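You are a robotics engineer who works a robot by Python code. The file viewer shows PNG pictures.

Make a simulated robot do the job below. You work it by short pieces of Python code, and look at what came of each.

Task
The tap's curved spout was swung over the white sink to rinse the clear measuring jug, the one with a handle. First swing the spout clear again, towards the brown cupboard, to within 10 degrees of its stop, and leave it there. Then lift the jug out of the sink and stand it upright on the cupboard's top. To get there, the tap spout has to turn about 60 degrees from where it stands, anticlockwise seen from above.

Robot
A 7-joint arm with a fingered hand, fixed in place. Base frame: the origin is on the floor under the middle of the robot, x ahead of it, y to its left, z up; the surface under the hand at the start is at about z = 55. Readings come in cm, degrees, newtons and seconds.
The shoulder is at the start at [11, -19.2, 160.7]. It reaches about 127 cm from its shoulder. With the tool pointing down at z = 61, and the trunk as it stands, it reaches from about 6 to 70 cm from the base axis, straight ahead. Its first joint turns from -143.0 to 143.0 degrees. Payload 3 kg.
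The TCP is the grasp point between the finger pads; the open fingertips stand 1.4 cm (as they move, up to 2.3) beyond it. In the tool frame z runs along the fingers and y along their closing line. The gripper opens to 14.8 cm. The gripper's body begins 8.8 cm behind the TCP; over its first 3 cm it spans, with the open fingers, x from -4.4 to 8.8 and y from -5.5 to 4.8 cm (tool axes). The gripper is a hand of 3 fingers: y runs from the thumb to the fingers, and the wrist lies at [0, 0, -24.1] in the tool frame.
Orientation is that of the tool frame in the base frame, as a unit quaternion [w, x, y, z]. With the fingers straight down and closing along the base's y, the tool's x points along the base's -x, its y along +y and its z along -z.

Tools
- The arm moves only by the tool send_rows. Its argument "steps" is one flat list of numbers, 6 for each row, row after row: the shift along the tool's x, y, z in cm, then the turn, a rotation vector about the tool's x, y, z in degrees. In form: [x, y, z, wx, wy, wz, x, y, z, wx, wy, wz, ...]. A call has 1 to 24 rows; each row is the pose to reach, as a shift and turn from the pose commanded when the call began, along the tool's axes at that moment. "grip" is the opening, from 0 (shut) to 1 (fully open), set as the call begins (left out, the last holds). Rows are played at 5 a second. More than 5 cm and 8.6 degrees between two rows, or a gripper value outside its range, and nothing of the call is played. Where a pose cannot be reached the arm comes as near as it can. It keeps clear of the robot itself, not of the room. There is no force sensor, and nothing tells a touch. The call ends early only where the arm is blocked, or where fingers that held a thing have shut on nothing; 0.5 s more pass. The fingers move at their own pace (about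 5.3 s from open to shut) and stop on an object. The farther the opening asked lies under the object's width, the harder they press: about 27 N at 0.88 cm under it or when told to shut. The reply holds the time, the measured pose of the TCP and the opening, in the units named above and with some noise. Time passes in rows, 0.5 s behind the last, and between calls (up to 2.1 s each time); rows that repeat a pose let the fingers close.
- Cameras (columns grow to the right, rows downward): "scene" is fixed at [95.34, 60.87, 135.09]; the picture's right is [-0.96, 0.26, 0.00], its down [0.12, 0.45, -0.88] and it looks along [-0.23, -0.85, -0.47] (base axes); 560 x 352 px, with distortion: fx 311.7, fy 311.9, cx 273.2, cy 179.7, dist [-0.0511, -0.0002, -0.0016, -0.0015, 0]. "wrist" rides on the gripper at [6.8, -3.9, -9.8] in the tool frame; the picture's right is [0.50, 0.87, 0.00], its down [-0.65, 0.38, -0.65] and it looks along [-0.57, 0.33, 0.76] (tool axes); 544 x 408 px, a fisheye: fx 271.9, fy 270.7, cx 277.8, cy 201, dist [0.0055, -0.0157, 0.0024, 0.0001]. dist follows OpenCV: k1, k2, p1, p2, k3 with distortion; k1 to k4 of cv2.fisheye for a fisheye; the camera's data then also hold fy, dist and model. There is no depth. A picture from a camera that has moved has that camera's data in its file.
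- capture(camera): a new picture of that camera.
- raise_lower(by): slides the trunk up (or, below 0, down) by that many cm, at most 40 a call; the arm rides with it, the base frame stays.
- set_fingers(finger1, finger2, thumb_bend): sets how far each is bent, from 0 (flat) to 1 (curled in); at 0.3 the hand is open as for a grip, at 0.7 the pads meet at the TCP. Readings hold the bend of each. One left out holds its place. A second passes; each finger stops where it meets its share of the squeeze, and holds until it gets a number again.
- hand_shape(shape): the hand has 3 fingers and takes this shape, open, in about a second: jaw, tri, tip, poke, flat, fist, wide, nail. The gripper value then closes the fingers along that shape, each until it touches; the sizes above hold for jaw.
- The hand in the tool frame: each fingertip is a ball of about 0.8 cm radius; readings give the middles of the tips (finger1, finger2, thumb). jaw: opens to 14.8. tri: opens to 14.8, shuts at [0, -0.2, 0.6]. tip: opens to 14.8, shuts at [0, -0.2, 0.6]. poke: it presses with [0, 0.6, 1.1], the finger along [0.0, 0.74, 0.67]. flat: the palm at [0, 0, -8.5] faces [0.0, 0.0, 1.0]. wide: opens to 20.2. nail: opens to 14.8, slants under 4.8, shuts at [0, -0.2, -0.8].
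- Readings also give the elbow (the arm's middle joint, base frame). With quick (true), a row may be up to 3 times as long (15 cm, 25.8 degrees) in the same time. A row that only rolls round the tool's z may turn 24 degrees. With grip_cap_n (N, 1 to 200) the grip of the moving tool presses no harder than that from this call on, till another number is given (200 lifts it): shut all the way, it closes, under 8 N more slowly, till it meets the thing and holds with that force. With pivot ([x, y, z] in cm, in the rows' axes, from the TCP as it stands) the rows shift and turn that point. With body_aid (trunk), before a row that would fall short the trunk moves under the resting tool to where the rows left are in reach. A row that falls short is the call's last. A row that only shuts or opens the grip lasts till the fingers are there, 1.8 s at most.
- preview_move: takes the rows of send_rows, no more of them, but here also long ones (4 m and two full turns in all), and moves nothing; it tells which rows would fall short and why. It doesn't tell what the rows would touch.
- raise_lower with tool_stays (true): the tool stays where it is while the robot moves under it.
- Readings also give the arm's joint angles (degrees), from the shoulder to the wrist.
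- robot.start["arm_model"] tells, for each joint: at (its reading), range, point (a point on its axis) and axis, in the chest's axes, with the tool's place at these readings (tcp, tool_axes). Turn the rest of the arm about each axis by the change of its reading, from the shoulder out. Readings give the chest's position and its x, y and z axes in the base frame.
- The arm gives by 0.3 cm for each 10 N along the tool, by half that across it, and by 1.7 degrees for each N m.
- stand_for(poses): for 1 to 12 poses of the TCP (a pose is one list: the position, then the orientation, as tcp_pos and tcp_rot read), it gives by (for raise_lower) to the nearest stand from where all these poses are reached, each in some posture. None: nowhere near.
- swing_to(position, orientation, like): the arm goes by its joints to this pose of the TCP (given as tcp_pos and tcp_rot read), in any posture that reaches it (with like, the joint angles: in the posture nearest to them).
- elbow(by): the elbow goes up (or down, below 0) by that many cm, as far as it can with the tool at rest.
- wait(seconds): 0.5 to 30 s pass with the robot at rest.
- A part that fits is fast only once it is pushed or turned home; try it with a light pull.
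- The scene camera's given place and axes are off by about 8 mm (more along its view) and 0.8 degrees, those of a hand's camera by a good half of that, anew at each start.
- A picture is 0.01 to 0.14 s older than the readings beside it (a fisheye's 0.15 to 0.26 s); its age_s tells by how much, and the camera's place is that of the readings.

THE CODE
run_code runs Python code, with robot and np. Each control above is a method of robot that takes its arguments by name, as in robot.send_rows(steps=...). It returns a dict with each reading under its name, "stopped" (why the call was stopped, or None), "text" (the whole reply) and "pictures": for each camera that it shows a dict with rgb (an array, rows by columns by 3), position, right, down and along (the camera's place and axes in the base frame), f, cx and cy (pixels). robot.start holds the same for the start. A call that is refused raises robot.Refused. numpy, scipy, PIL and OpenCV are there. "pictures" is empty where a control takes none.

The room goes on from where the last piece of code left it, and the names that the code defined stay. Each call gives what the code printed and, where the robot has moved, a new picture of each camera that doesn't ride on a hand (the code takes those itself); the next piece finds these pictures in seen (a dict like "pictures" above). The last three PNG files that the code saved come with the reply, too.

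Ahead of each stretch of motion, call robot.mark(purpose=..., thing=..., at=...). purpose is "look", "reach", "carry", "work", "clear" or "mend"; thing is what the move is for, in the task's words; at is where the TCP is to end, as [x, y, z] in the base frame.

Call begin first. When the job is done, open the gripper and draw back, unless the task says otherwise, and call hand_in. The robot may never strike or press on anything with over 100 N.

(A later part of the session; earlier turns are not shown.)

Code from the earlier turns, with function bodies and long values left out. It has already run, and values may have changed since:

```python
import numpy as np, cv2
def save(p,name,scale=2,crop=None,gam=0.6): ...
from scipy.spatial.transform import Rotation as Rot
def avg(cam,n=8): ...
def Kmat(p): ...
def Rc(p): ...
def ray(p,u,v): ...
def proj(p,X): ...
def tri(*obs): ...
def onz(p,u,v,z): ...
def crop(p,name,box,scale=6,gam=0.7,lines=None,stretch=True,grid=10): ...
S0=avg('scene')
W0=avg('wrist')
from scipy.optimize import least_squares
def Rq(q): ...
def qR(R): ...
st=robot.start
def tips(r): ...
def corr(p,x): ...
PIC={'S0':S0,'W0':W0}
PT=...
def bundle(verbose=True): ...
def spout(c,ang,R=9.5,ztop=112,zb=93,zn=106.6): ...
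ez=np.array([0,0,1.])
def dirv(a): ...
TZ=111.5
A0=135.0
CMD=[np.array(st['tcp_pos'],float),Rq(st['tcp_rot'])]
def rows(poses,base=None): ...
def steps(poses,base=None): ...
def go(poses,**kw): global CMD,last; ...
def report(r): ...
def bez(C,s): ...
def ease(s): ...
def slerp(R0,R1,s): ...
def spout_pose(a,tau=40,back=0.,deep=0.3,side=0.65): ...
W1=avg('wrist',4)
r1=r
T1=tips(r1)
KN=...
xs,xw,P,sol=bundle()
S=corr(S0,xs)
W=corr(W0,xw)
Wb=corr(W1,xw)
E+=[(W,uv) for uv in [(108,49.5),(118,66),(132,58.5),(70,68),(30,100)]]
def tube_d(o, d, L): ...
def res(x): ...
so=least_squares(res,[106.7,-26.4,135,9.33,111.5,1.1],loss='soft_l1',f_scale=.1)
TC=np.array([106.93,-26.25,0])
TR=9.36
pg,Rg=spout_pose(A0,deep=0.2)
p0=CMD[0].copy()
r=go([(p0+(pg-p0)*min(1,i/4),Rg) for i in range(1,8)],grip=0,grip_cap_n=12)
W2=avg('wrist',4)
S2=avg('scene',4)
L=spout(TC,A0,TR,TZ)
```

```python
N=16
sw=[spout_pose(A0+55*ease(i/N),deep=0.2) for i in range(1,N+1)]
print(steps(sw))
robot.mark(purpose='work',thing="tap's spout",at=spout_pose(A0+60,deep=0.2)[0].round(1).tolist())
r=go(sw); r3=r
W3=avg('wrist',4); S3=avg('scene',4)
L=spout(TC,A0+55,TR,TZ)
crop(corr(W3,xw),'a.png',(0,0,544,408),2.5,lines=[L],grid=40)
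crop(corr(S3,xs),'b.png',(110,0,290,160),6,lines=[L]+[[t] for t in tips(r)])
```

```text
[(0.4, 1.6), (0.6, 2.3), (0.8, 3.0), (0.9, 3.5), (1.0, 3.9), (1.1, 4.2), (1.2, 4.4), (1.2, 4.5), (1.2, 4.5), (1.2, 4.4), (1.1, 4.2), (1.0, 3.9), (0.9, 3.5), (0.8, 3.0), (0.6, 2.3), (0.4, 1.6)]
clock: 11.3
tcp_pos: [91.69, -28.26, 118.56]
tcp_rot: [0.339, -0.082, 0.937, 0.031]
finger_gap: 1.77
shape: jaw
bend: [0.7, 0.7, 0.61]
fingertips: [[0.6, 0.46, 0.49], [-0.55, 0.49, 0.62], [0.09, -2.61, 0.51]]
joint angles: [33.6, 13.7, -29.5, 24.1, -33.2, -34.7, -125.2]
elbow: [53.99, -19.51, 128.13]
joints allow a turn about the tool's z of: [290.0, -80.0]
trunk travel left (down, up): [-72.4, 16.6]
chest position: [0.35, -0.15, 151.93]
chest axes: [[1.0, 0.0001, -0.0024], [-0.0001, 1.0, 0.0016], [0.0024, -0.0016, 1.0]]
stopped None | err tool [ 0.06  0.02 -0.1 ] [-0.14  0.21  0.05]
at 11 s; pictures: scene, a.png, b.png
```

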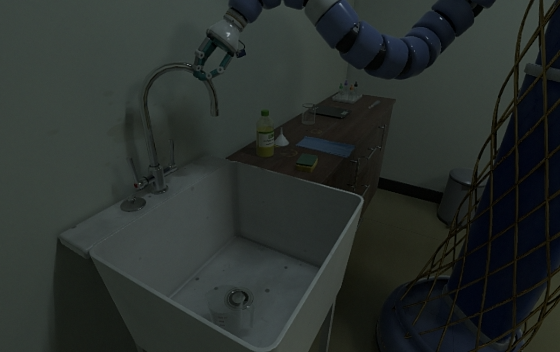

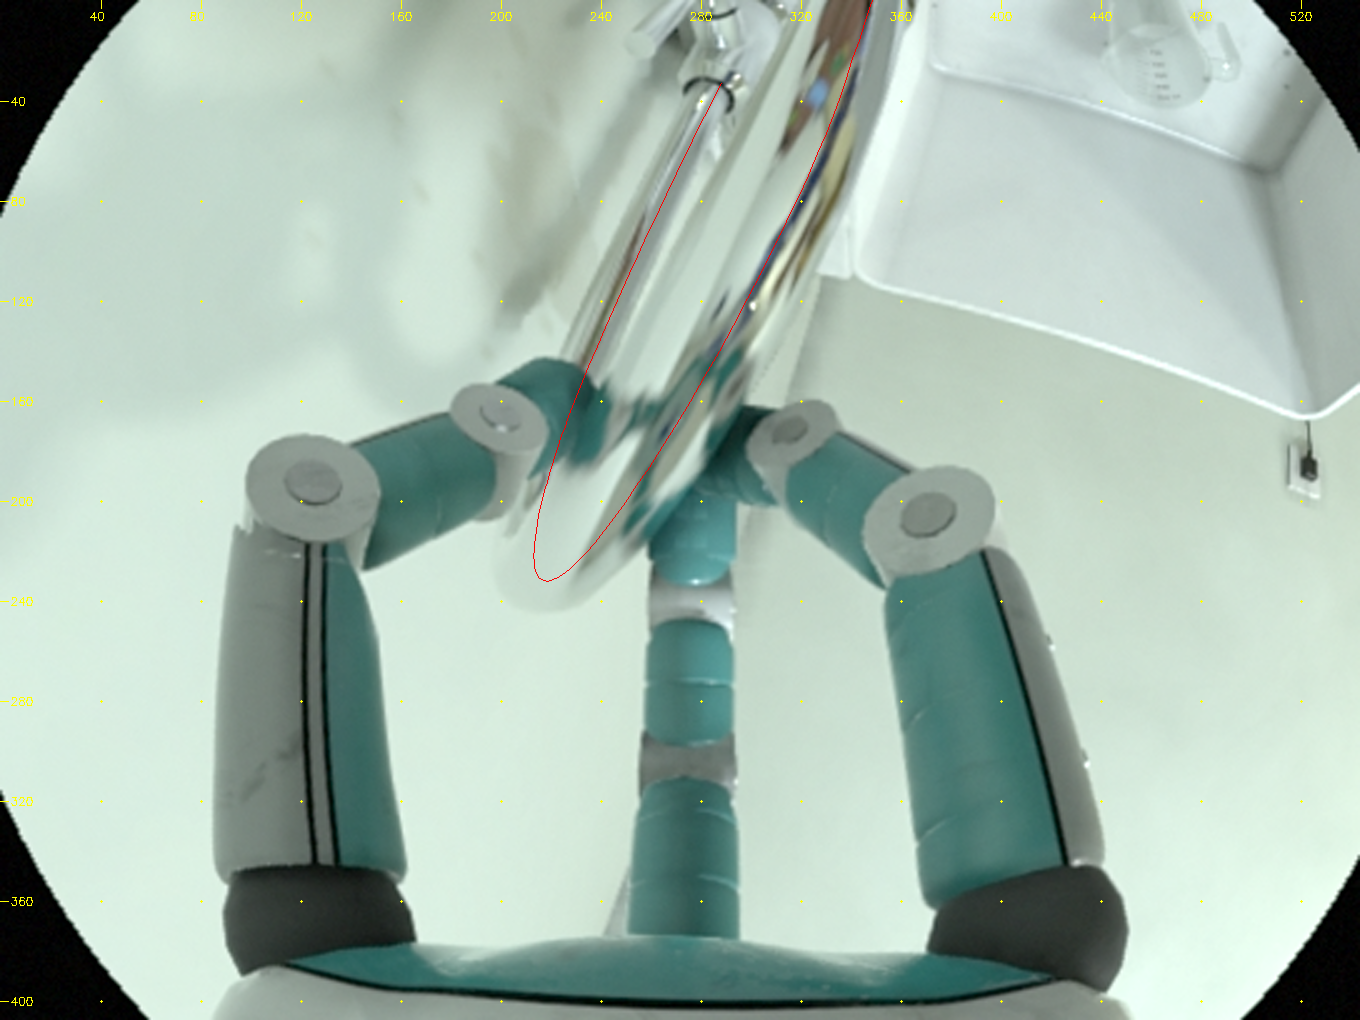

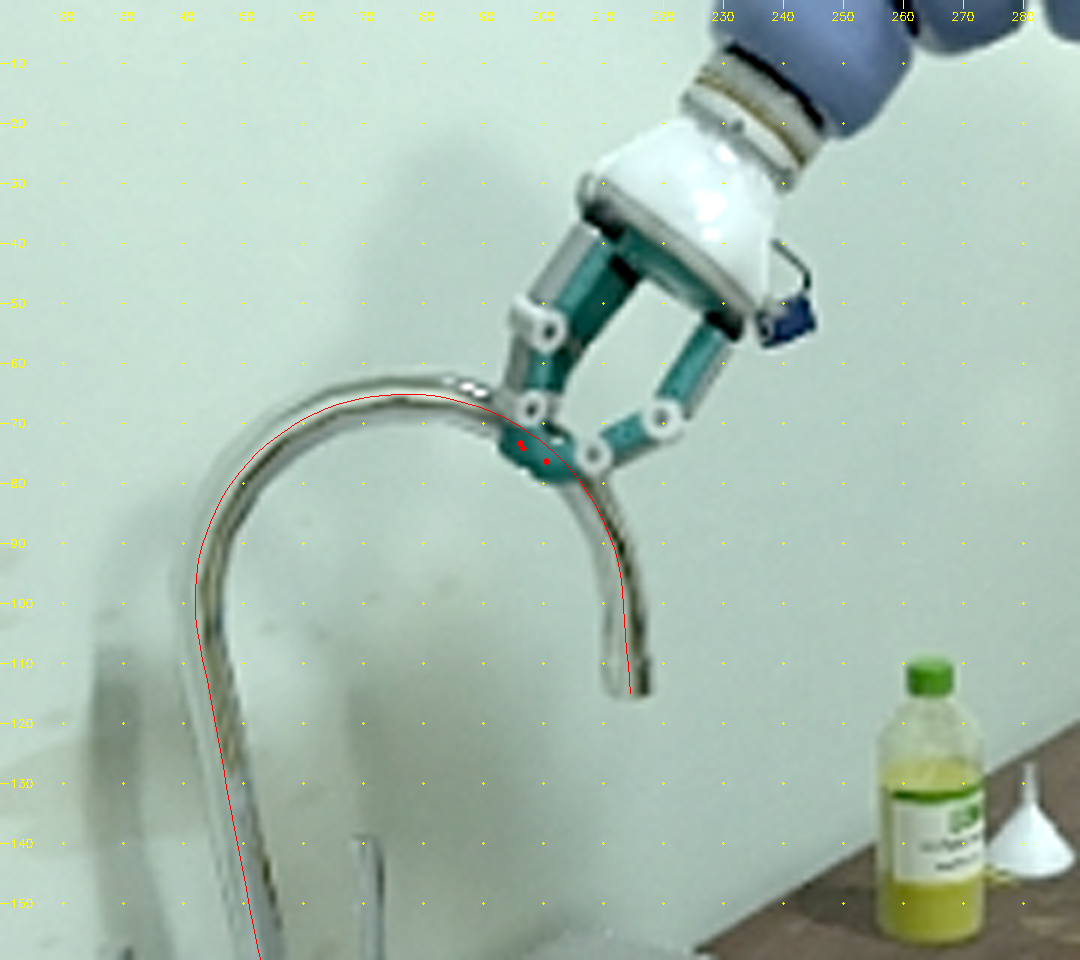

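```python
sw=[spout_pose(A0+a,deep=0.2) for a in (56.8,58.4,59.7,60.5)]
r=go(sw); r4=r
W4=avg('wrist',4); S4=avg('scene',4)
L=spout(TC,A0+61.5,TR,TZ)
crop(corr(W4,xw),'a.png',(0,0,544,408),2.5,lines=[L],grid=40)
crop(corr(S4,xs),'b.png',(110,0,290,160),6,lines=[L]+[[t] for t in tips(r)])
```

```text
clock: 12.5
tcp_pos: [91.97, -29.59, 118.65]
tcp_rot: [0.34, -0.124, 0.931, 0.048]
finger_gap: 1.71
shape: jaw
bend: [0.7, 0.7, 0.61]
fingertips: [[0.65, 0.64, 0.63], [-0.5, 0.57, 0.62], [0.09, -2.61, 0.51]]
joint angles: [38.4, 14.0, -29.7, 23.2, -27.4, -35.2, -129.2]
elbow: [54.08, -22.37, 128.06]
joints allow a turn about the tool's z of: [300.0, -70.0]
trunk travel left (down, up): [-72.4, 16.6]
chest position: [0.38, -0.11, 151.92]
chest axes: [[1.0, 0.0003, -0.0027], [-0.0003, 1.0, 0.0014], [0.0027, -0.0014, 1.0]]
stopped None | err tool [-0.04  0.13 -0.14] [-0.08 -0.16  0.36]
at 13 s; pictures: scene, a.png, b.png
```

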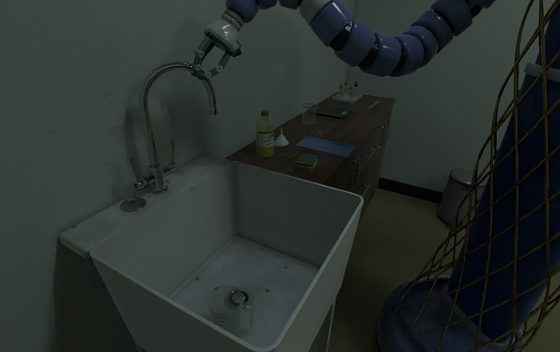

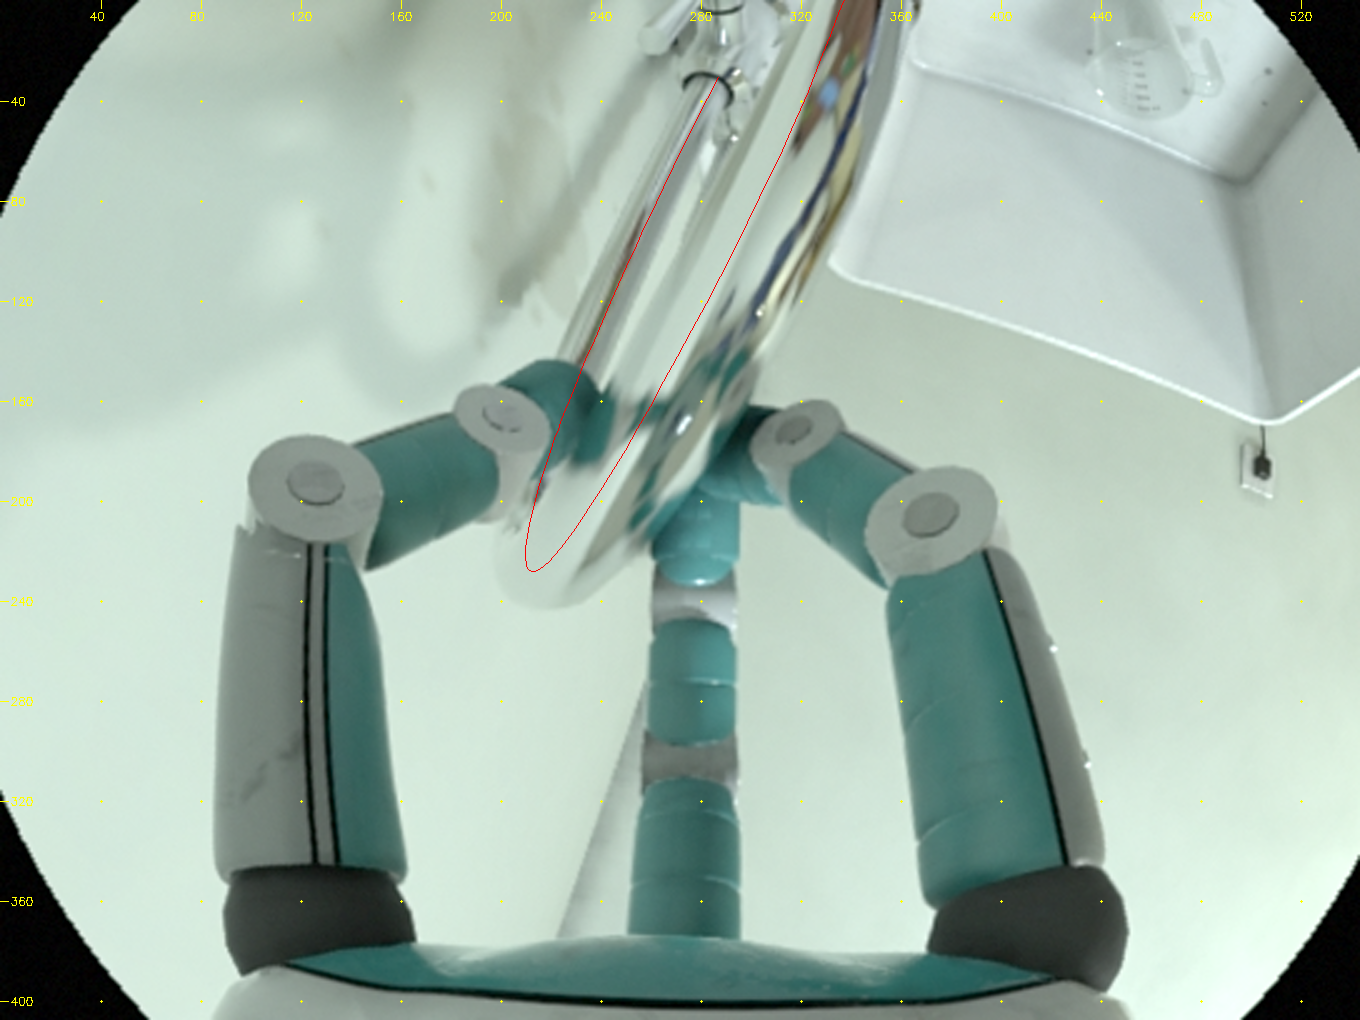

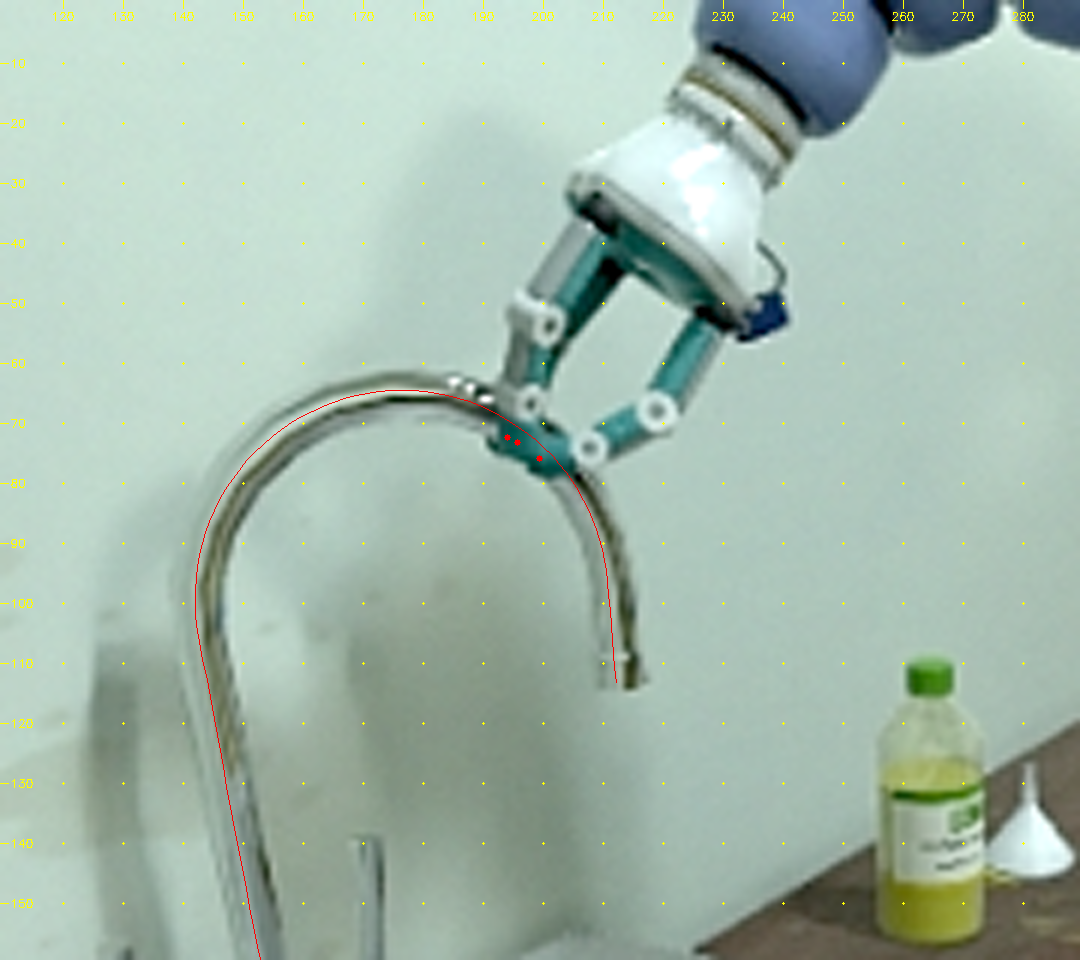

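```python
r=go([spout_pose(A0+a,deep=0.2) for a in (61.2,61.7)]); r5=r
W5=avg('wrist',6); S5=avg('scene',6)
def shift(a,b,box):
    x0,y0,x1,y1=box; A=a['rgb'].mean(2).astype(np.uint8); B=b['rgb'].mean(2).astype(np.uint8)
    p=np.array([[[(x0+x1)/2,(y0+y1)/2]]],np.float32)
    q,_,_=cv2.calcOpticalFlowPyrLK(A,B,p,None,winSize=(x1-x0,y1-y0),maxLevel=2); return (q-p)[0,0].round(2)
for a,b in [(W3,W4),(W4,W5)]:
    print('tube',shift(a,b,(318,25,345,60)),'collar',shift(a,b,(272,25,295,45)),'finger',shift(a,b,(305,162,330,182)),'thumb',shift(a,b,(188,155,212,178)))
for a,b in [(S3,S4),(S4,S5)]: print('nozzle in scene',shift(a,b,(203,100,223,120)))
print('per degree',proj(S,spout(TC,196,TR,TZ)[-1])-proj(S,spout(TC,195,TR,TZ)[-1]))
crop(W4,'a.png',(420,0,520,70),12,gam=1.5)
crop(W3,'b.png',(420,0,520,70),12,gam=1.5)
```

```text
clock: 13.2
tcp_pos: [92.0, -29.73, 118.76]
tcp_rot: [0.337, -0.133, 0.931, 0.052]
finger_gap: 1.64
shape: jaw
bend: [0.69, 0.7, 0.61]
fingertips: [[0.74, 0.65, 0.58], [-0.47, 0.73, 0.58], [0.01, -2.4, 0.61]]
joint angles: [39.7, 14.2, -29.8, 22.8, -25.9, -35.4, -129.6]
elbow: [54.07, -23.54, 128.19]
joints allow a turn about the tool's z of: [300.0, -60.0]
trunk travel left (down, up): [-72.4, 16.6]
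chest position: [0.45, -0.17, 151.95]
chest axes: [[1.0, 0.0003, -0.0025], [-0.0003, 1.0, 0.0011], [0.0025, -0.0011, 1.0]]
stopped None | err tool [-0.12  0.31 -0.22] [-0.13  0.14  0.49]
tube [ 4.17 -0.24] collar [-0.02 -1.94] finger [ 1.51 -0.13] thumb [1.56 0.99]
tube [3.23 2.21] collar [-1.93 -0.27] finger [1.98 0.44] thumb [1.72 0.7 ]
nozzle in scene [-1.74 -1.37]
nozzle in scene [0.01 0.01]
per degree [[-0.40659534 -0.28745034]]
at 13 s; pictures: scene, a.png, b.png
```

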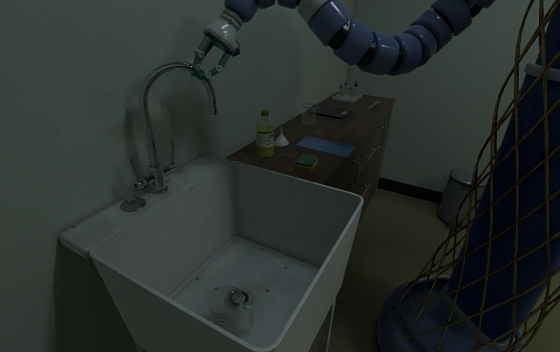

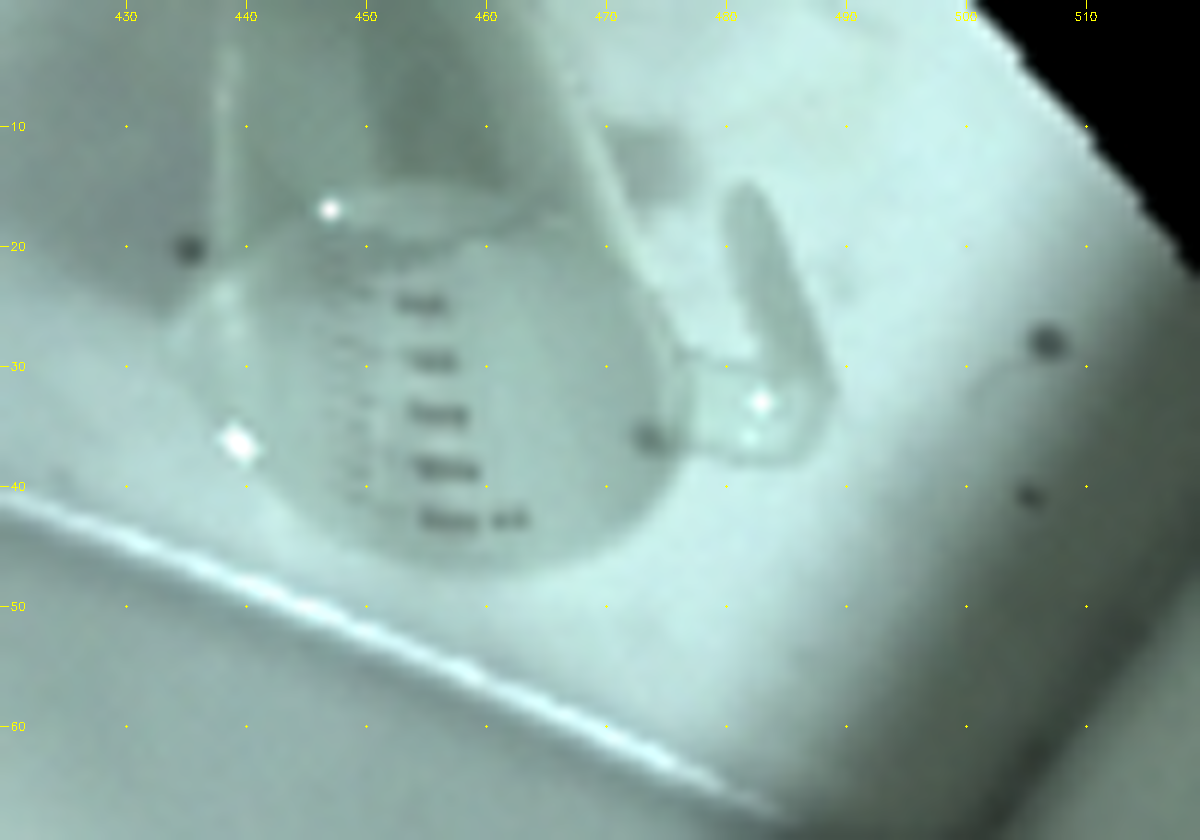

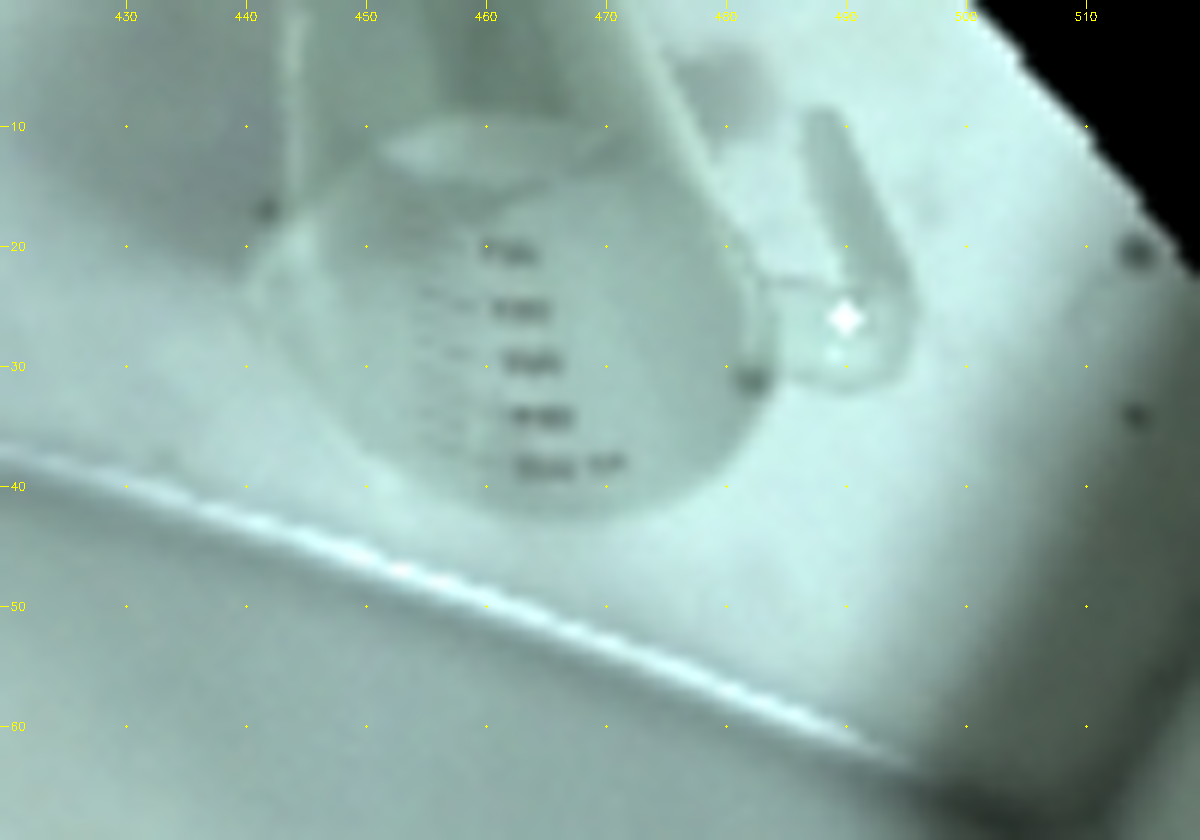

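```python
W3c=corr(W3,xw);W4c=corr(W4,xw)
print('floor spots',tri((W,302.6,49.2),(W4c,473.6,36.1),(W3c,482.2,31.3)),tri((W,320.3,20),(W4c,506.8,28),(W3c,514.2,20.5)))
RE=[(W,uv) for uv in [(267,23.5),(276,25.5),(285.5,39),(283,49),(275,56.5),(266,60),(248,38),(252,30),(259,25)]]
RE+=[(W4c,uv) for uv in [(455,14.4),(464,16.3),(473,23),(477.3,32),(472,43),(460,47.4),(449,45)]]
RE+=[(W3c,uv) for uv in [(461,9),(470,10.5),(484.3,27),(479,38.5),(466,43),(455,40.5)]]
RE+=[(S,uv) for uv in [(224,284),(233,285.3),(222,312.8),(214,310.8),(231,311.5),(216,285.5),(244,298)]]
def res(x): return [np.linalg.norm(onz2(p,uv,x[2])[:2]-x[:2])-x[3] for p,uv in RE]
def onz2(p,uv,z):
    o,d=ray(p,*uv); return o+d*(z-o[2])/d[2]
sj=least_squares(res,[92.5,1.5,66.8,4.5]); print(sj.x.round(2),sj.fun.round(2))
JC=sj.x[:2]
for nm,p,uv in [('hand a',W,(289,21.5)),('hand b',W,(295,29.5)),('root a',W,(279.5,28)),('root b',W,(285,36.5)),('lip',W,(245.7,52)),('lip',W4c,(433,28)),('root a',W4c,(476,28.5)),('root b',W4c,(476.5,37.3))]:
    v=onz2(p,uv,sj.x[2]-.3)[:2]-JC; print(nm,np.linalg.norm(v).round(2),np.degrees(np.arctan2(v[1],v[0])).round(1))
print('base',[onz(W,*uv,55.9) for uv in [(254.3,37),(280.7,37),(267.5,24),(267.5,49)]])
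AM=st['arm_model']
def fk(q,chest):
    R=np.eye(3);t=np.zeros(3);pts=[]
    for i in range(7):
        p=np.array(AM['point'][i]);a=np.array(AM['axis'][i]); pts.append(R@p+t)
        Ri=Rot.from_rotvec(a*np.radians(q[i]-AM['at'][i])).as_matrix()
        t=t+R@(p-Ri@p);R=R@Ri
    return R@np.array(AM['tcp'])+t+chest,R@np.array(AM['tool_axes']).T,np.array(pts)+chest
print(fk(r['joint angles'],np.array(r['chest position'])))
def Rdown(a): # a: direction of tool y
    y=dirv(a);z=-ez;return np.stack([np.cross(y,z),y,z],1)
for a in [60,120,180,240]:
    print(a,robot.stand_for(poses=[[92.3,1.4,63]+qR(Rdown(a)),[92.3,1.4,100]+qR(Rdown(a)),[67,-42,88]+qR(Rdown(a))])['text'])
```

```text
floor spots (array([90.68, 11.87, 55.45]), [0.05, 0.05, 0.1]) (array([80.3 , 11.42, 55.37]), [0.0, 0.12, 0.12])
[92.37  1.34 66.97  4.71] [-0.06  0.07  0.09 -0.06 -0.11  0.24 -0.23 -0.19 -0.12  0.03  0.04 -0.01
  0.06 -0.16 -0.07 -0.05 -0.05 -0.06 -0.09 -0.22 -0.03  0.13  0.07 -0.06
 -0.01 -0.08  0.12  0.34  0.45]
hand a 7.58 162.6
hand b 7.69 143.5
root a 4.76 165.9
root b 4.8 134.5
lip 5.77 -32.0
lip 5.6 -26.3
root a 4.64 173.4
root b 4.79 142.7
base [array([94.2 , -1.91, 55.9 ]), array([90.6 ,  4.58, 55.9 ]), array([89.  , -0.56, 55.9 ]), array([95.61,  3.14, 55.9 ])]
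(array([ 94.04084495, -24.75768763, 110.73719014]), array([[-0.73396382, -0.28724316,  0.61546797],
       [-0.21649001,  0.95784304,  0.18886203],
       [-0.64377085,  0.00537446, -0.7652075 ]]), array([[ 11.06      , -19.24      , 160.5       ],
       [ 20.31686271, -26.90454296, 142.6886841 ],
       [ 29.75782003, -32.18260215, 131.19074881],
       [ 56.52039942, -18.78815025, 120.44611281],
       [ 60.86908279, -22.5993083 , 125.90872457],
       [ 79.2236679 , -29.30122855, 129.1540089 ],
       [ 82.91880381, -28.1648029 , 124.56544623]]))
60 by: None
120 by: None
180 by: None
240 by: None
at 13 s; pictures: scene
```

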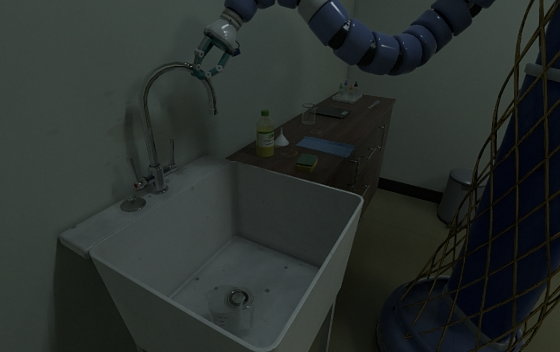

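```python
for p in [[92.3,1.4,63],[92.3,1.4,75],[92.3,1.4,88],[92.3,1.4,100],[80,-20,100],[67,-42,100],[67,-42,88],[60,-50,88]]:
    print(p,[robot.stand_for(poses=[p+qR(Rdown(a))])['text'] for a in [60,240]])
```

```text
[92.3, 1.4, 63] ['by: -60.0', 'by: -60.0']
[92.3, 1.4, 75] ['by: -50.0', 'by: -50.0']
[92.3, 1.4, 88] ['by: -40.0', 'by: -40.0']
[92.3, 1.4, 100] ['by: -30.0', 'by: -30.0']
[80, -20, 100] ['by: 0.0', 'by: 0.0']
[67, -42, 100] ['by: 0.0', 'by: 0.0']
[67, -42, 88] ['by: 0.0', 'by: 0.0']
[60, -50, 88] ['by: 0.0', 'by: 0.0']
at 13 s; pictures: scene
```

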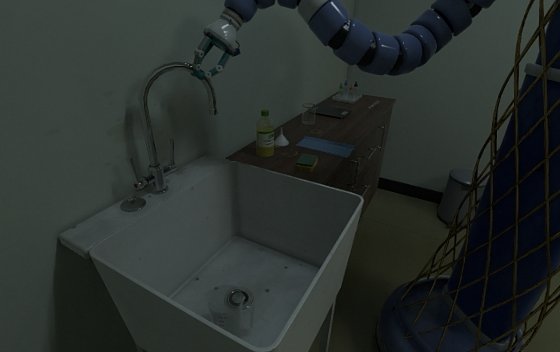

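```python
def Rx(a): return Rot.from_euler('x',a,degrees=True).as_matrix()
def _r(ax,a):
    c,s=np.cos(np.radians(a)),np.sin(np.radians(a))
    return np.array([[[1,0,0],[0,c,-s],[0,s,c]],[[c,0,s],[0,1,0],[-s,0,c]],[[c,-s,0],[s,c,0],[0,0,1]]][ax])
PAR=np.array([8.4,8,8,8,14.75,8,24.1])
def fk2(q,chest,par=None):
    d0,s2,s3,s4,d5,s6,d7=PAR if par is None else par
    p=np.array(chest)+np.array([10.61,-19.07,8.55]); R=np.diag([1.,-1,-1])@_r(2,q[0]); pts=[p]
    for L,ax,a in [(d0,1,q[1]),(s2,1,q[1]),(s2,1,q[1]),(s3,0,-q[2]),(s3,0,-q[2])]+[(s4,1,q[3])]*4+[(8,2,q[4]),(d5-8,1,q[5]),(s6,1,q[5]),(s6,1,q[5]),(6,2,q[6]),(d7-6,2,0)]:
        p=p+R[:,2]*L; pts.append(p); R=R@_r(ax,a)
    return p,R@ROFF,np.array(pts)
ROFF=np.eye(3); ROFF=fk2(st['joint angles'],st['chest position'])[1].T@Rq(st['tcp_rot']); print(ROFF.round(3))
RS=[st,r1,r3,r4,r5]
def res(x): return np.concatenate([np.r_[fk2(a['joint angles'],a['chest position'],x)[0]-a['tcp_pos'],fk2(a['joint angles'],a['chest position'],x)[2][9]-a['elbow']] for a in RS]+[(x-PAR)*1.0])
sp=least_squares(res,PAR); PAR=sp.x; print(PAR.round(2),np.abs(sp.fun).max())
print([np.degrees(Rot.from_matrix(fk2(a['joint angles'],a['chest position'])[1].T@Rq(a['tcp_rot'])).magnitude()).round(2) for a in RS])
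LO,HI=np.array(AM['range']).T
ef=dirv(135.2); er=dirv(225.2)
RIM=np.array([[121.8,-2.0,86.3],[82.8,-41.3,86.3],[49.2,-7.9,86.3],[88.4,31.2,86.3],[121.8,-2.0,86.3]])
RIMP=np.concatenate([np.linspace(a,b,60) for a,b in zip(RIM[:-1],RIM[1:])])
SP=spout(TC,195,TR,TZ,zb=86)
def dense(pts): return np.concatenate([np.linspace(a,b,5) for a,b in zip(pts[:-1],pts[1:])])
def clear(pts,O): 
    D=dense(pts[:-1]); return np.linalg.norm(D[:,None]-O[None],axis=2).min()-5.5
def ik(p,R,chest,q0,w=0.02):
    f=lambda q:(lambda o:np.r_[o[0]-p,np.degrees(Rot.from_matrix(R.T@o[1]).as_rotvec())*.5,(q-q0)*w*np.array([1,3,2,4,1,3,1])*.2])(fk2(q,chest))
    s=least_squares(f,np.clip(q0,LO+.01,HI-.01),bounds=(LO,HI)); return s.x,np.linalg.norm(s.fun[:6])
def Rlean(a,t,az): return Rot.from_rotvec(dirv(az-90)*np.radians(t)).as_matrix()@Rdown(a)
print(Rlean(60,20,14)[:,2])
for t in [0,10,15,20,25,30]:
    for by in [-30,-35,-40,-45,-50,-55,-60]:
        ch=np.array([.35,-.19,152+by]); out=[]
        for q0 in ([-14,25,0,5,0,-25,-90],[-14,32,0,-8,0,-15,-90]):
            q,e=ik(np.array([92.4,1.3,63]),Rlean(60,t,14),ch,np.array(q0,float))
            if e<.2: out.append((q.round(0).tolist(),round(clear(fk2(q,ch)[2],RIMP),1)))
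        if out: print(t,by,out)
```

```text
[[-0.001  1.    -0.001]
 [-1.    -0.001 -0.   ]
 [-0.     0.001  1.   ]]
[ 8.45  8.04  7.97  7.95 14.71  8.07 24.17] 0.3271538157726184
[np.float64(0.0), np.float64(0.16), np.float64(0.39), np.float64(0.3), np.float64(0.31)]
[ 0.33186068  0.08274216 -0.93969262]
0 -40 [([-17.0, 28.0, 2.0, 2.0, 0.0, -31.0, -47.0], np.float64(6.1)), ([-15.0, 30.0, 1.0, -1.0, 0.0, -28.0, -46.0], np.float64(9.1))]
0 -45 [([-24.0, 28.0, 7.0, 4.0, 1.0, -34.0, -49.0], np.float64(1.0)), ([-16.0, 33.0, 2.0, -4.0, -0.0, -27.0, -47.0], np.float64(9.4))]
0 -50 [([-27.0, 29.0, 9.0, 5.0, 1.0, -35.0, -50.0], np.float64(-1.9)), ([-17.0, 35.0, 2.0, -5.0, -1.0, -28.0, -47.0], np.float64(7.7))]
0 -55 [([-28.0, 30.0, 9.0, 5.0, -0.0, -37.0, -51.0], np.float64(-4.1)), ([-17.0, 36.0, 2.0, -6.0, -1.0, -29.0, -47.0], np.float64(5.2))]
0 -60 [([-26.0, 32.0, 8.0, 4.0, -2.0, -38.0, -51.0], np.float64(-4.6)), ([-21.0, 37.0, 4.0, -4.0, -3.0, -31.0, -48.0], np.float64(1.4))]
10 -30 [([-18.0, 21.0, 3.0, 9.0, 2.0, -30.0, -46.0], np.float64(2.3)), ([-20.0, 31.0, 4.0, -8.0, -0.0, -16.0, -48.0], np.float64(15.7))]
10 -35 [([-16.0, 21.0, 2.0, 12.0, 2.0, -33.0, -46.0], np.float64(-2.3)), ([-20.0, 34.0, 4.0, -11.0, -2.0, -16.0, -48.0], np.float64(15.8))]
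10 -40 [([-15.0, 21.0, 1.0, 13.0, 1.0, -35.0, -46.0], np.float64(-4.7)), ([-18.0, 36.0, 3.0, -12.0, -2.0, -16.0, -47.0], np.float64(15.8))]
10 -45 [([-15.0, 22.0, 1.0, 14.0, 1.0, -37.0, -46.0], np.float64(-1.5)), ([-37.0, 37.0, 18.0, -10.0, -12.0, -19.0, -52.0], np.float64(14.5))]
10 -50 [([-23.0, 23.0, 7.0, 15.0, 7.0, -39.0, -46.0], np.float64(1.2)), ([-47.0, 37.0, 24.0, -7.0, -14.0, -23.0, -56.0], np.float64(10.1))]
10 -55 [([-50.0, 28.0, 25.0, 7.0, 7.0, -35.0, -57.0], np.float64(-5.2)), ([-51.0, 37.0, 26.0, -4.0, -14.0, -26.0, -58.0], np.float64(5.9))]
10 -60 [([-48.0, 29.0, 23.0, 8.0, 4.0, -37.0, -57.0], np.float64(-3.3)), ([-53.0, 37.0, 26.0, -2.0, -14.0, -29.0, -59.0], np.float64(2.0))]
15 -30 [([-14.0, 18.0, -0.0, 13.0, -0.0, -30.0, -46.0], np.float64(-1.7)), ([-23.0, 33.0, 6.0, -12.0, -1.0, -12.0, -50.0], np.float64(14.6))]
15 -35 [([-13.0, 18.0, -1.0, 14.0, -1.0, -33.0, -46.0], np.float64(-5.1)), ([-19.0, 35.0, 4.0, -14.0, -3.0, -12.0, -47.0], np.float64(14.6))]
15 -40 [([-12.0, 19.0, -2.0, 16.0, -2.0, -35.0, -46.0], np.float64(-1.9)), ([-33.0, 37.0, 16.0, -13.0, -12.0, -13.0, -50.0], np.float64(14.5))]
15 -45 [([-11.0, 20.0, -2.0, 17.0, -3.0, -37.0, -46.0], np.float64(1.2)), ([-50.0, 37.0, 27.0, -9.0, -15.0, -18.0, -57.0], np.float64(12.0))]
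15 -50 [([-21.0, 21.0, 6.0, 17.0, 7.0, -39.0, -45.0], np.float64(3.8)), ([-57.0, 37.0, 31.0, -5.0, -15.0, -21.0, -60.0], np.float64(8.5))]
15 -55 [([-36.0, 23.0, 18.0, 15.0, 17.0, -39.0, -46.0], np.float64(3.6)), ([-60.0, 37.0, 32.0, -3.0, -15.0, -25.0, -62.0], np.float64(4.8))]
15 -60 [([-57.0, 29.0, 29.0, 8.0, 7.0, -35.0, -59.0], np.float64(-3.6)), ([-61.0, 37.0, 31.0, -1.0, -14.0, -27.0, -62.0], np.float64(1.4))]
20 -30 [([-12.0, 16.0, -2.0, 15.0, -2.0, -30.0, -46.0], np.float64(-4.2)), ([-25.0, 34.0, 9.0, -14.0, -3.0, -8.0, -51.0], np.float64(13.4))]
20 -35 [([-11.0, 17.0, -3.0, 17.0, -4.0, -32.0, -46.0], np.float64(-2.7)), ([-16.0, 36.0, 1.0, -17.0, -1.0, -7.0, -46.0], np.float64(13.4))]
20 -40 [([-10.0, 17.0, -4.0, 18.0, -5.0, -35.0, -47.0], np.float64(0.5)), ([-48.0, 37.0, 28.0, -12.0, -16.0, -13.0, -56.0], np.float64(12.5))]
20 -45 [([-10.0, 18.0, -4.0, 19.0, -6.0, -37.0, -47.0], np.float64(2.8)), ([-59.0, 37.0, 33.0, -8.0, -15.0, -17.0, -62.0], np.float64(10.0))]
20 -50 [([-9.0, 19.0, -5.0, 19.0, -6.0, -39.0, -47.0], np.float64(3.8)), ([-65.0, 37.0, 36.0, -5.0, -14.0, -20.0, -64.0], np.float64(6.8))]
20 -55 [([-32.0, 21.0, 16.0, 18.0, 20.0, -39.0, -43.0], np.float64(5.3)), ([-67.0, 37.0, 36.0, -2.0, -14.0, -23.0, -65.0], np.float64(3.7))]
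20 -60 [([-42.0, 23.0, 23.0, 16.0, 23.0, -39.0, -46.0], np.float64(4.4)), ([-68.0, 37.0, 36.0, 0.0, -14.0, -26.0, -65.0], np.float64(0.5))]
25 -30 [([-11.0, 15.0, -3.0, 17.0, -4.0, -29.0, -47.0], np.float64(-4.1)), ([-31.0, 34.0, 15.0, -16.0, -4.0, -5.0, -55.0], np.float64(12.0))]
25 -35 [([-10.0, 15.0, -4.0, 18.0, -6.0, -31.0, -47.0], np.float64(-0.9)), ([-45.0, 36.0, 26.0, -14.0, -13.0, -7.0, -57.0], np.float64(11.6))]
25 -40 [([-9.0, 16.0, -5.0, 20.0, -7.0, -34.0, -48.0], np.float64(1.5)), ([-58.0, 37.0, 34.0, -10.0, -14.0, -11.0, -63.0], np.float64(10.6))]
25 -45 [([-9.0, 17.0, -5.0, 20.0, -8.0, -36.0, -48.0], np.float64(2.6))]
25 -50 [([-9.0, 18.0, -6.0, 21.0, -9.0, -38.0, -49.0], np.float64(3.5))]
25 -55 [([-24.0, 19.0, 11.0, 21.0, 16.0, -39.0, -41.0], np.float64(5.8))]
25 -60 [([-35.0, 21.0, 21.0, 19.0, 27.0, -39.0, -41.0], np.float64(5.9)), ([-61.0, 23.0, 36.0, 12.0, 28.0, -34.0, -52.0], np.float64(0.9))]
30 -30 [([-10.0, 13.0, -4.0, 18.0, -6.0, -27.0, -48.0], np.float64(-2.5)), ([-37.0, 35.0, 20.0, -16.0, 1.0, -2.0, -65.0], np.float64(10.6))]
30 -35 [([-9.0, 14.0, -5.0, 20.0, -7.0, -30.0, -48.0], np.float64(0.3)), ([-54.0, 36.0, 33.0, -13.0, -7.0, -6.0, -68.0], np.float64(9.7))]
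30 -40 [([-9.0, 14.0, -6.0, 21.0, -8.0, -32.0, -49.0], np.float64(1.6))]
30 -45 [([-9.0, 15.0, -6.0, 22.0, -10.0, -34.0, -49.0], np.float64(2.6))]
30 -50 [([-8.0, 16.0, -7.0, 23.0, -11.0, -36.0, -50.0], np.float64(3.2))]
30 -55 [([-8.0, 18.0, -7.0, 23.0, -11.0, -38.0, -50.0], np.float64(3.6))]
30 -60 [([-27.0, 19.0, 16.0, 22.0, 23.0, -39.0, -38.0], np.float64(6.2)), ([-55.0, 19.0, 36.0, 16.0, 41.0, -34.0, -43.0], np.float64(4.0))]
at 13 s; pictures: none, as the robot has not moved
```

```python
WALLP=np.concatenate([RIMP-ez*h for h in range(0,30,3)])
ch0=np.array([.35,-.19,151.95])
for t in [0,4,8]:
    for z in [92,95,98,101,104,107]:
        R=Rlean(12,t,14); p=np.array([92.4,1.3,z])
        q,e=ik(p,R,ch0,np.array([-14,25,0,6,0,-28,0.]))
        q2,e2=ik(p,R,ch0,np.array([10,25,-15,6,0,-28,0.]))
        c=[round(clear(fk2(k,ch0-ez*(z-63))[2],WALLP),1) for k in (q,q2)]
        pv=robot.preview_move(steps=rows([spout_pose(195,back=7),(p,R)]))['text'].split('\n')[0]
        print(t,z,q.round(0),q2.round(0),round(e,2),c,pv[:230])
Rt=Rq(st['tcp_rot']); CAMP=Rt.T@(W['position']-st['tcp_pos']); CAMR=Rc(W)@Rt
def camat(p,R):
    q=dict(W); q['position']=p+R@CAMP; q['right'],q['down'],q['along']=CAMR@R.T; return q
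print(proj(camat(np.array([92.4,1.3,103]),Rdown(12)),[[67,-42,80],[67,-58,80],[54.7,-41.4,80],[92.4,1.3,67]]))
```

```text
0 92 [-14.  26.   0.   1.  -0. -26.   2.] [-14.  26.  -0.   1.  -0. -26.   2.] 1.81 [np.float64(12.3), np.float64(12.3)] would fall short: row 2 (row 2: the arm can't take that pose from this posture; short by 2.8 cm and 6.0 degrees; the last pose is in reach with the trunk moved by -10.0 cm; with body_aid the robot looks for a place from which the 
0 95 [-14.  27.   0.   1.  -0. -27.   2.] [-14.  27.  -0.   1.  -0. -27.   2.] 1.19 [np.float64(11.0), np.float64(11.0)] would fall short: row 2 (row 2: the arm can't take that pose from this posture; short by 1.8 cm and 4.0 degrees; the last pose is in reach with the trunk moved by -10.0 cm; with body_aid the robot looks for a place from which the 
0 98 [-14.  28.   0.   1.  -0. -28.   2.] [-14.  28.  -0.   1.  -0. -28.   2.] 0.66 [np.float64(9.6), np.float64(9.6)] would fall short: row 2 (row 2: the arm can't take that pose from this posture; short by 0.9 cm and 2.0 degrees; the last pose is in reach with the trunk moved by -5.0 cm; with body_aid the robot looks for a place from which the r
0 101 [-14.  28.   0.   1.  -0. -29.   2.] [-13.  28.  -1.   1.  -0. -29.   3.] 0.22 [np.float64(8.0), np.float64(8.0)] every row is in reach
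0 104 [-14.  27.   0.   3.   0. -32.   2.] [ -7.  28.  -5.   2.  -1. -31.   5.] 0.0 [np.float64(3.8), np.float64(5.2)] every row is in reach
0 107 [-14.  27.   0.   5.   0. -34.   2.] [ -3.  29.  -8.   3.  -1. -32.   6.] 0.0 [np.float64(0.4), np.float64(2.9)] every row is in reach
4 92 [-14.  26.   0.   1.  -0. -25.   2.] [-14.  26.  -0.   1.  -0. -25.   2.] 0.43 [np.float64(12.0), np.float64(12.0)] would fall short: row 2 (row 2: the arm can't take that pose from this posture; short by 0.5 cm and 1.0 degrees; the last pose is in reach with the trunk moved by -5.0 cm; with body_aid the robot looks for a place from which the r
4 95 [-14.  25.   0.   4.   0. -28.   2.] [ -7.  26.  -5.   2.  -2. -27.   5.] 0.0 [np.float64(7.8), np.float64(9.0)] every row is in reach
4 98 [-14.  24.   0.   6.   0. -31.   2.] [ -0.  26.  -9.   4.  -5. -29.   7.] 0.0 [np.float64(3.5), np.float64(6.1)] every row is in reach
4 101 [-14.  24.   0.   8.   0. -33.   2.] [  4.  26. -12.   4.  -6. -31.   8.] 0.0 [np.float64(0.4), np.float64(4.0)] every row is in reach
4 104 [-14.  24.   0.   9.   0. -35.   2.] [  7.  26. -14.   5.  -6. -32.   9.] 0.0 [np.float64(-2.1), np.float64(2.1)] every row is in reach
4 107 [-14.  24.   0.  10.   0. -36.   2.] [  9.  27. -16.   5.  -5. -33.   9.] 0.0 [np.float64(-4.3), np.float64(0.5)] every row is in reach
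8 92 [-14.  22.   0.   7.   0. -28.   2.] [  1.  23. -10.   4.  -7. -27.   7.] 0.0 [np.float64(5.3), np.float64(7.7)] every row is in reach
8 95 [-14.  22.   0.   9.   0. -31.   2.] [  6.  23. -13.   5. -10. -28.   8.] 0.0 [np.float64(2.0), np.float64(5.2)] every row is in reach
8 98 [-14.  21.   0.  10.   0. -33.   2.] [  9.  24. -16.   6. -11. -29.   8.] 0.0 [np.float64(-0.8), np.float64(3.2)] every row is in reach
8 101 [-14.  22.   0.  11.   0. -34.   2.] [ 12.  24. -18.   6. -11. -30.   9.] 0.0 [np.float64(-3.2), np.float64(1.5)] every row is in reach
8 104 [-14.  22.   0.  12.  -0. -36.   2.] [ 14.  25. -20.   6. -11. -31.  10.] 0.0 [np.float64(-4.8), np.float64(0.0)] every row is in reach
8 107 [-14.  22.   0.  13.  -0. -37.   2.] [ 16.  25. -21.   6. -11. -32.  11.] 0.01 [np.float64(-4.6), np.float64(-1.4)] every row is in reach
[[ 40.60211173 181.80292307]
 [ 37.73042446 221.73805989]
 [  3.60609179 150.77431425]
 [275.88759719  54.40032008]]
at 13 s; pictures: scene
```

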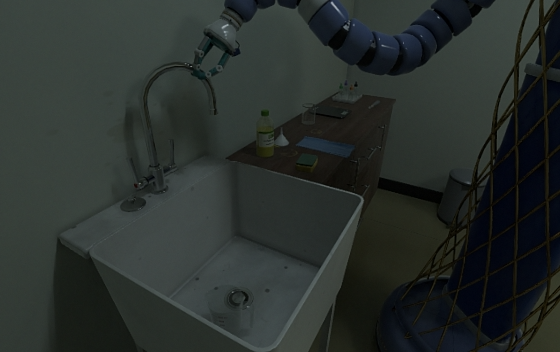

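```python
def handpts(p,R,g):
    rr=g/2+.8; out=[]
    for a in (30,150,270):
        d=dirv(a); r2=min(7.6,4.2+.7*rr)
        K=np.array([d*rr+ez*.6,d*min(8.2,rr+.8)-ez*1.5,d*r2-ez*4.7,d*4-ez*9.5]); out.append(dense(K))
    out.append(np.array([[6.8,-3.9,-9.8],[8.3,-4.8,-9.8],[8,-4.6,-12]]))
    return p+np.concatenate(out)@R.T
def hclear(p,R,g,O): return round(float(np.linalg.norm(handpts(p,R,g)[:,None]-O[None],axis=2).min()),1)
rel=[spout_pose(A0+a,deep=0.2,back=b) for a,b in [(61,0),(60.5,0),(60.2,0),(60,.3),(60,1.2),(60,2.8),(60,4.5),(60,5.8)]]
RJ=Rlean(12,5,14); PJ=np.array([92.4,1.35,94.3])
b0,R0=rel[-1]; N=17
mv=[(bez([b0,b0+[-2,9,1.5],PJ+[-3,-3,20],PJ],ease(i/N)),slerp(R0,RJ,ease(i/N))) for i in range(1,N+1)]
print(steps(rel+mv))
q=np.array(r5['joint angles'])
for i,(p,R) in enumerate(rel+mv):
    g=min(14.8,1.7+2.8*.2*(i+1)+(3 if i>=8 else 0)); q,e=ik(p,R,ch0,q)
    print(i,p.round(1),round(hclear(p,R,g,SP)-1.9,1),q.round(0),round(e,2),round(clear(fk2(q,ch0)[2],SP),1))
print(robot.preview_move(steps=rows(rel[1:]+mv))['text'])
```

```text
[(0.2, 0.7), (0.1, 0.5), (0.1, 0.3), (0.3, 0.2), (0.9, 0.0), (1.6, 0.0), (1.7, 0.0), (1.3, 0.0), (0.8, 2.7), (1.2, 3.8), (1.6, 4.8), (2.0, 5.7), (2.5, 6.4), (2.9, 6.9), (3.3, 7.3), (3.6, 7.5), (3.8, 7.6), (3.9, 7.5), (3.9, 7.3), (3.8, 6.9), (3.6, 6.4), (3.3, 5.7), (2.9, 4.8), (2.3, 3.8), (1.6, 2.7)]
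0 [ 92.1 -29.8 118.5] -0.5 [  39.   14.  -30.   23.  -26.  -35. -129.] 0.0 12.5
1 [ 92.1 -29.7 118.5] -0.2 [  39.   14.  -30.   23.  -27.  -35. -129.] 0.0 12.5
2 [ 92.  -29.6 118.5] 0.0 [  39.   14.  -30.   23.  -27.  -35. -129.] 0.0 12.5
3 [ 91.8 -29.6 118.7] 0.2 [  38.   14.  -30.   23.  -28.  -35. -129.] 0.0 12.8
4 [ 91.3 -29.8 119.4] 0.4 [  38.   14.  -30.   24.  -29.  -36. -130.] 0.0 13.7
5 [ 90.3 -30.  120.7] 1.4 [  38.   14.  -31.   24.  -31.  -37. -131.] 0.0 15.3
6 [ 89.2 -30.3 122. ] 2.8 [  37.   14.  -31.   25.  -33.  -37. -133.] 0.0 17.0
7 [ 88.4 -30.5 123. ] 4.1 [  36.   14.  -32.   26.  -35.  -38. -134.] 0.0 18.3
8 [ 88.3 -29.8 123.1] 4.8 [  35.   14.  -32.   26.  -37.  -38. -131.] 0.0 18.4
9 [ 88.1 -28.6 123.1] 4.3 [  32.   14.  -32.   26.  -40.  -38. -128.] 0.0 18.5
10 [ 87.9 -27.  123. ] 3.6 [  30.   15.  -32.   26.  -44.  -38. -122.] 0.0 18.6
11 [ 87.8 -25.  122.7] 3.1 [  27.   15.  -32.   26.  -48.  -38. -116.] 0.0 18.7
12 [ 87.8 -22.6 122.1] 3.1 [  24.   15.  -31.   26.  -51.  -38. -107.] 0.0 18.8
13 [ 87.9 -19.9 121.1] 4.2 [ 21.  15. -31.  25. -53. -38. -98.] 0.0 19.0
14 [ 88.  -16.9 119.6] 6.5 [ 19.  16. -30.  24. -53. -38. -87.] 0.0 19.4
15 [ 88.4 -13.9 117.8] 9.4 [ 17.  16. -29.  23. -52. -38. -74.] 0.0 19.9
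16 [ 88.8 -10.8 115.5] 12.6 [ 16.  16. -28.  21. -50. -38. -61.] 0.0 20.6
17 [ 89.2  -8.  112.9] 15.9 [ 15.  17. -26.  19. -45. -38. -48.] 0.0 21.4
18 [ 89.8  -5.5 110. ] 18.5 [ 14.  18. -24.  17. -39. -37. -36.] 0.0 22.2
19 [ 90.3  -3.3 106.9] 19.5 [ 12.  19. -22.  15. -32. -37. -24.] 0.0 23.1
20 [ 90.9  -1.6 103.8] 20.3 [  9.  20. -19.  13. -25. -35. -14.] 0.0 23.9
21 [ 91.4  -0.3 100.8] 20.9 [  6.  21. -15.  11. -18. -34.  -6.] 0.0 24.6
22 [91.8  0.5 98.1] 21.2 [  2.  22. -12.   9. -12. -32.  -0.] 0.0 25.0
23 [92.2  1.1 95.9] 21.4 [ -2.  23.  -8.   6.  -7. -30.   3.] 0.0 25.1
24 [92.4  1.4 94.3] 21.4 [ -7.  24.  -5.   4.  -3. -28.   4.] 0.01 24.9
every row is in reach
fingertips at the last pose, as now bent (base frame): [[92.8, 2.2, 94.0], [93.0, 1.2, 93.9], [89.9, 0.9, 93.7]]
at 13 s; pictures: scene
```

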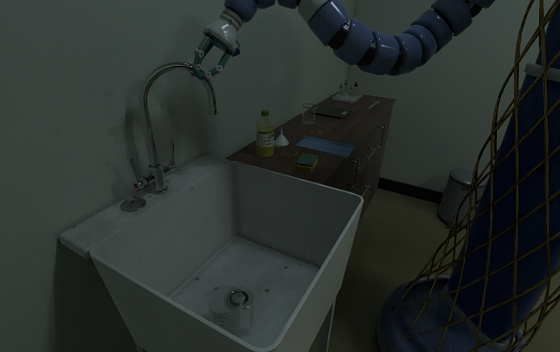

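```python
rel=[spout_pose(A0+a,deep=0.2,back=b) for a,b in [(61.3,0),(61,0),(60.7,0),(60.5,0.1),(60.3,.5),(60,1.4),(60,2.9),(60,4.6),(60,5.8)]]
robot.mark(purpose='clear',thing="tap's spout",at=rel[-1][0].round(1).tolist())
r=go(rel,grip=1)
if r['stopped'] is None and r['finger_gap']>5:
    robot.mark(purpose='reach',thing='clear measuring jug',at=[92.4,1.35,63.3])
    r=go(mv); r6=r
    W6=avg('wrist',6); S6=avg('scene',6)
    th=np.linspace(0,2*np.pi,50); circ=lambda c,r,z:np.stack([c[0]+r*np.cos(th),c[1]+r*np.sin(th),z+0*th],1)
    crop(corr(W6,xw),'a.png',(0,0,544,408),2.5,lines=[circ(JC,4.7,67)],grid=40)
    crop(corr(S6,xs),'b.png',(0,0,560,352),2.5,lines=[spout(TC,195,TR,TZ)]+[[t] for t in tips(r)],grid=40)
    print('nozzle shift',shift(S5,S6,(203,100,223,120)))
    print('arm clearance when lowered',clear(fk2(r['joint angles'],np.array(r['chest position'])-31*ez)[2],WALLP))
```

```text
clock: 16.1
tcp_pos: [88.32, -30.55, 123.2]
tcp_rot: [0.341, -0.125, 0.931, 0.047]
finger_gap: 14.67
shape: jaw
bend: [0.3, 0.3, 0.31]
fingertips: [[7.1, 4.11, 0.58], [-7.19, 4.13, 0.53], [0.06, -8.23, 0.62]]
joint angles: [33.4, 14.5, -28.4, 26.7, -30.0, -39.1, -132.3]
elbow: [53.78, -21.25, 130.41]
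joints allow a turn about the tool's z of: [300.0, -40.0]
trunk travel left (down, up): [-72.4, 16.6]
chest position: [0.29, -0.25, 151.85]
chest axes: [[1.0, 0.0, -0.0018], [0.0, 1.0, 0.0016], [0.0018, -0.0016, 1.0]]
stopped None | err tool [-0.07  0.01 -0.26] [-0.32 -0.25 -0.18]
clock: 20.0
tcp_pos: [92.36, 1.39, 94.5]
tcp_rot: [0.026, 0.63, 0.775, 0.035]
finger_gap: 14.67
shape: jaw
bend: [0.3, 0.3, 0.31]
fingertips: [[7.1, 4.11, 0.58], [-7.19, 4.13, 0.53], [0.06, -8.23, 0.62]]
joint angles: [-1.6, 26.1, -8.5, 1.0, -3.8, -25.9, 7.1]
elbow: [66.01, -7.29, 131.93]
joints allow a turn about the tool's z of: [170.0, -170.0]
trunk travel left (down, up): [-72.4, 16.6]
chest position: [0.43, -0.1, 152.21]
chest axes: [[1.0, -0.0003, -0.0024], [0.0003, 1.0, 0.0009], [0.0024, -0.0009, 1.0]]
stopped None | err tool [ 0.05 -0.01 -0.2 ] [0.   0.02 0.22]
nozzle shift [ 68.18 -83.47]
arm clearance when lowered 10.666594369223269
at 20 s; pictures: scene, a.png, b.png
```

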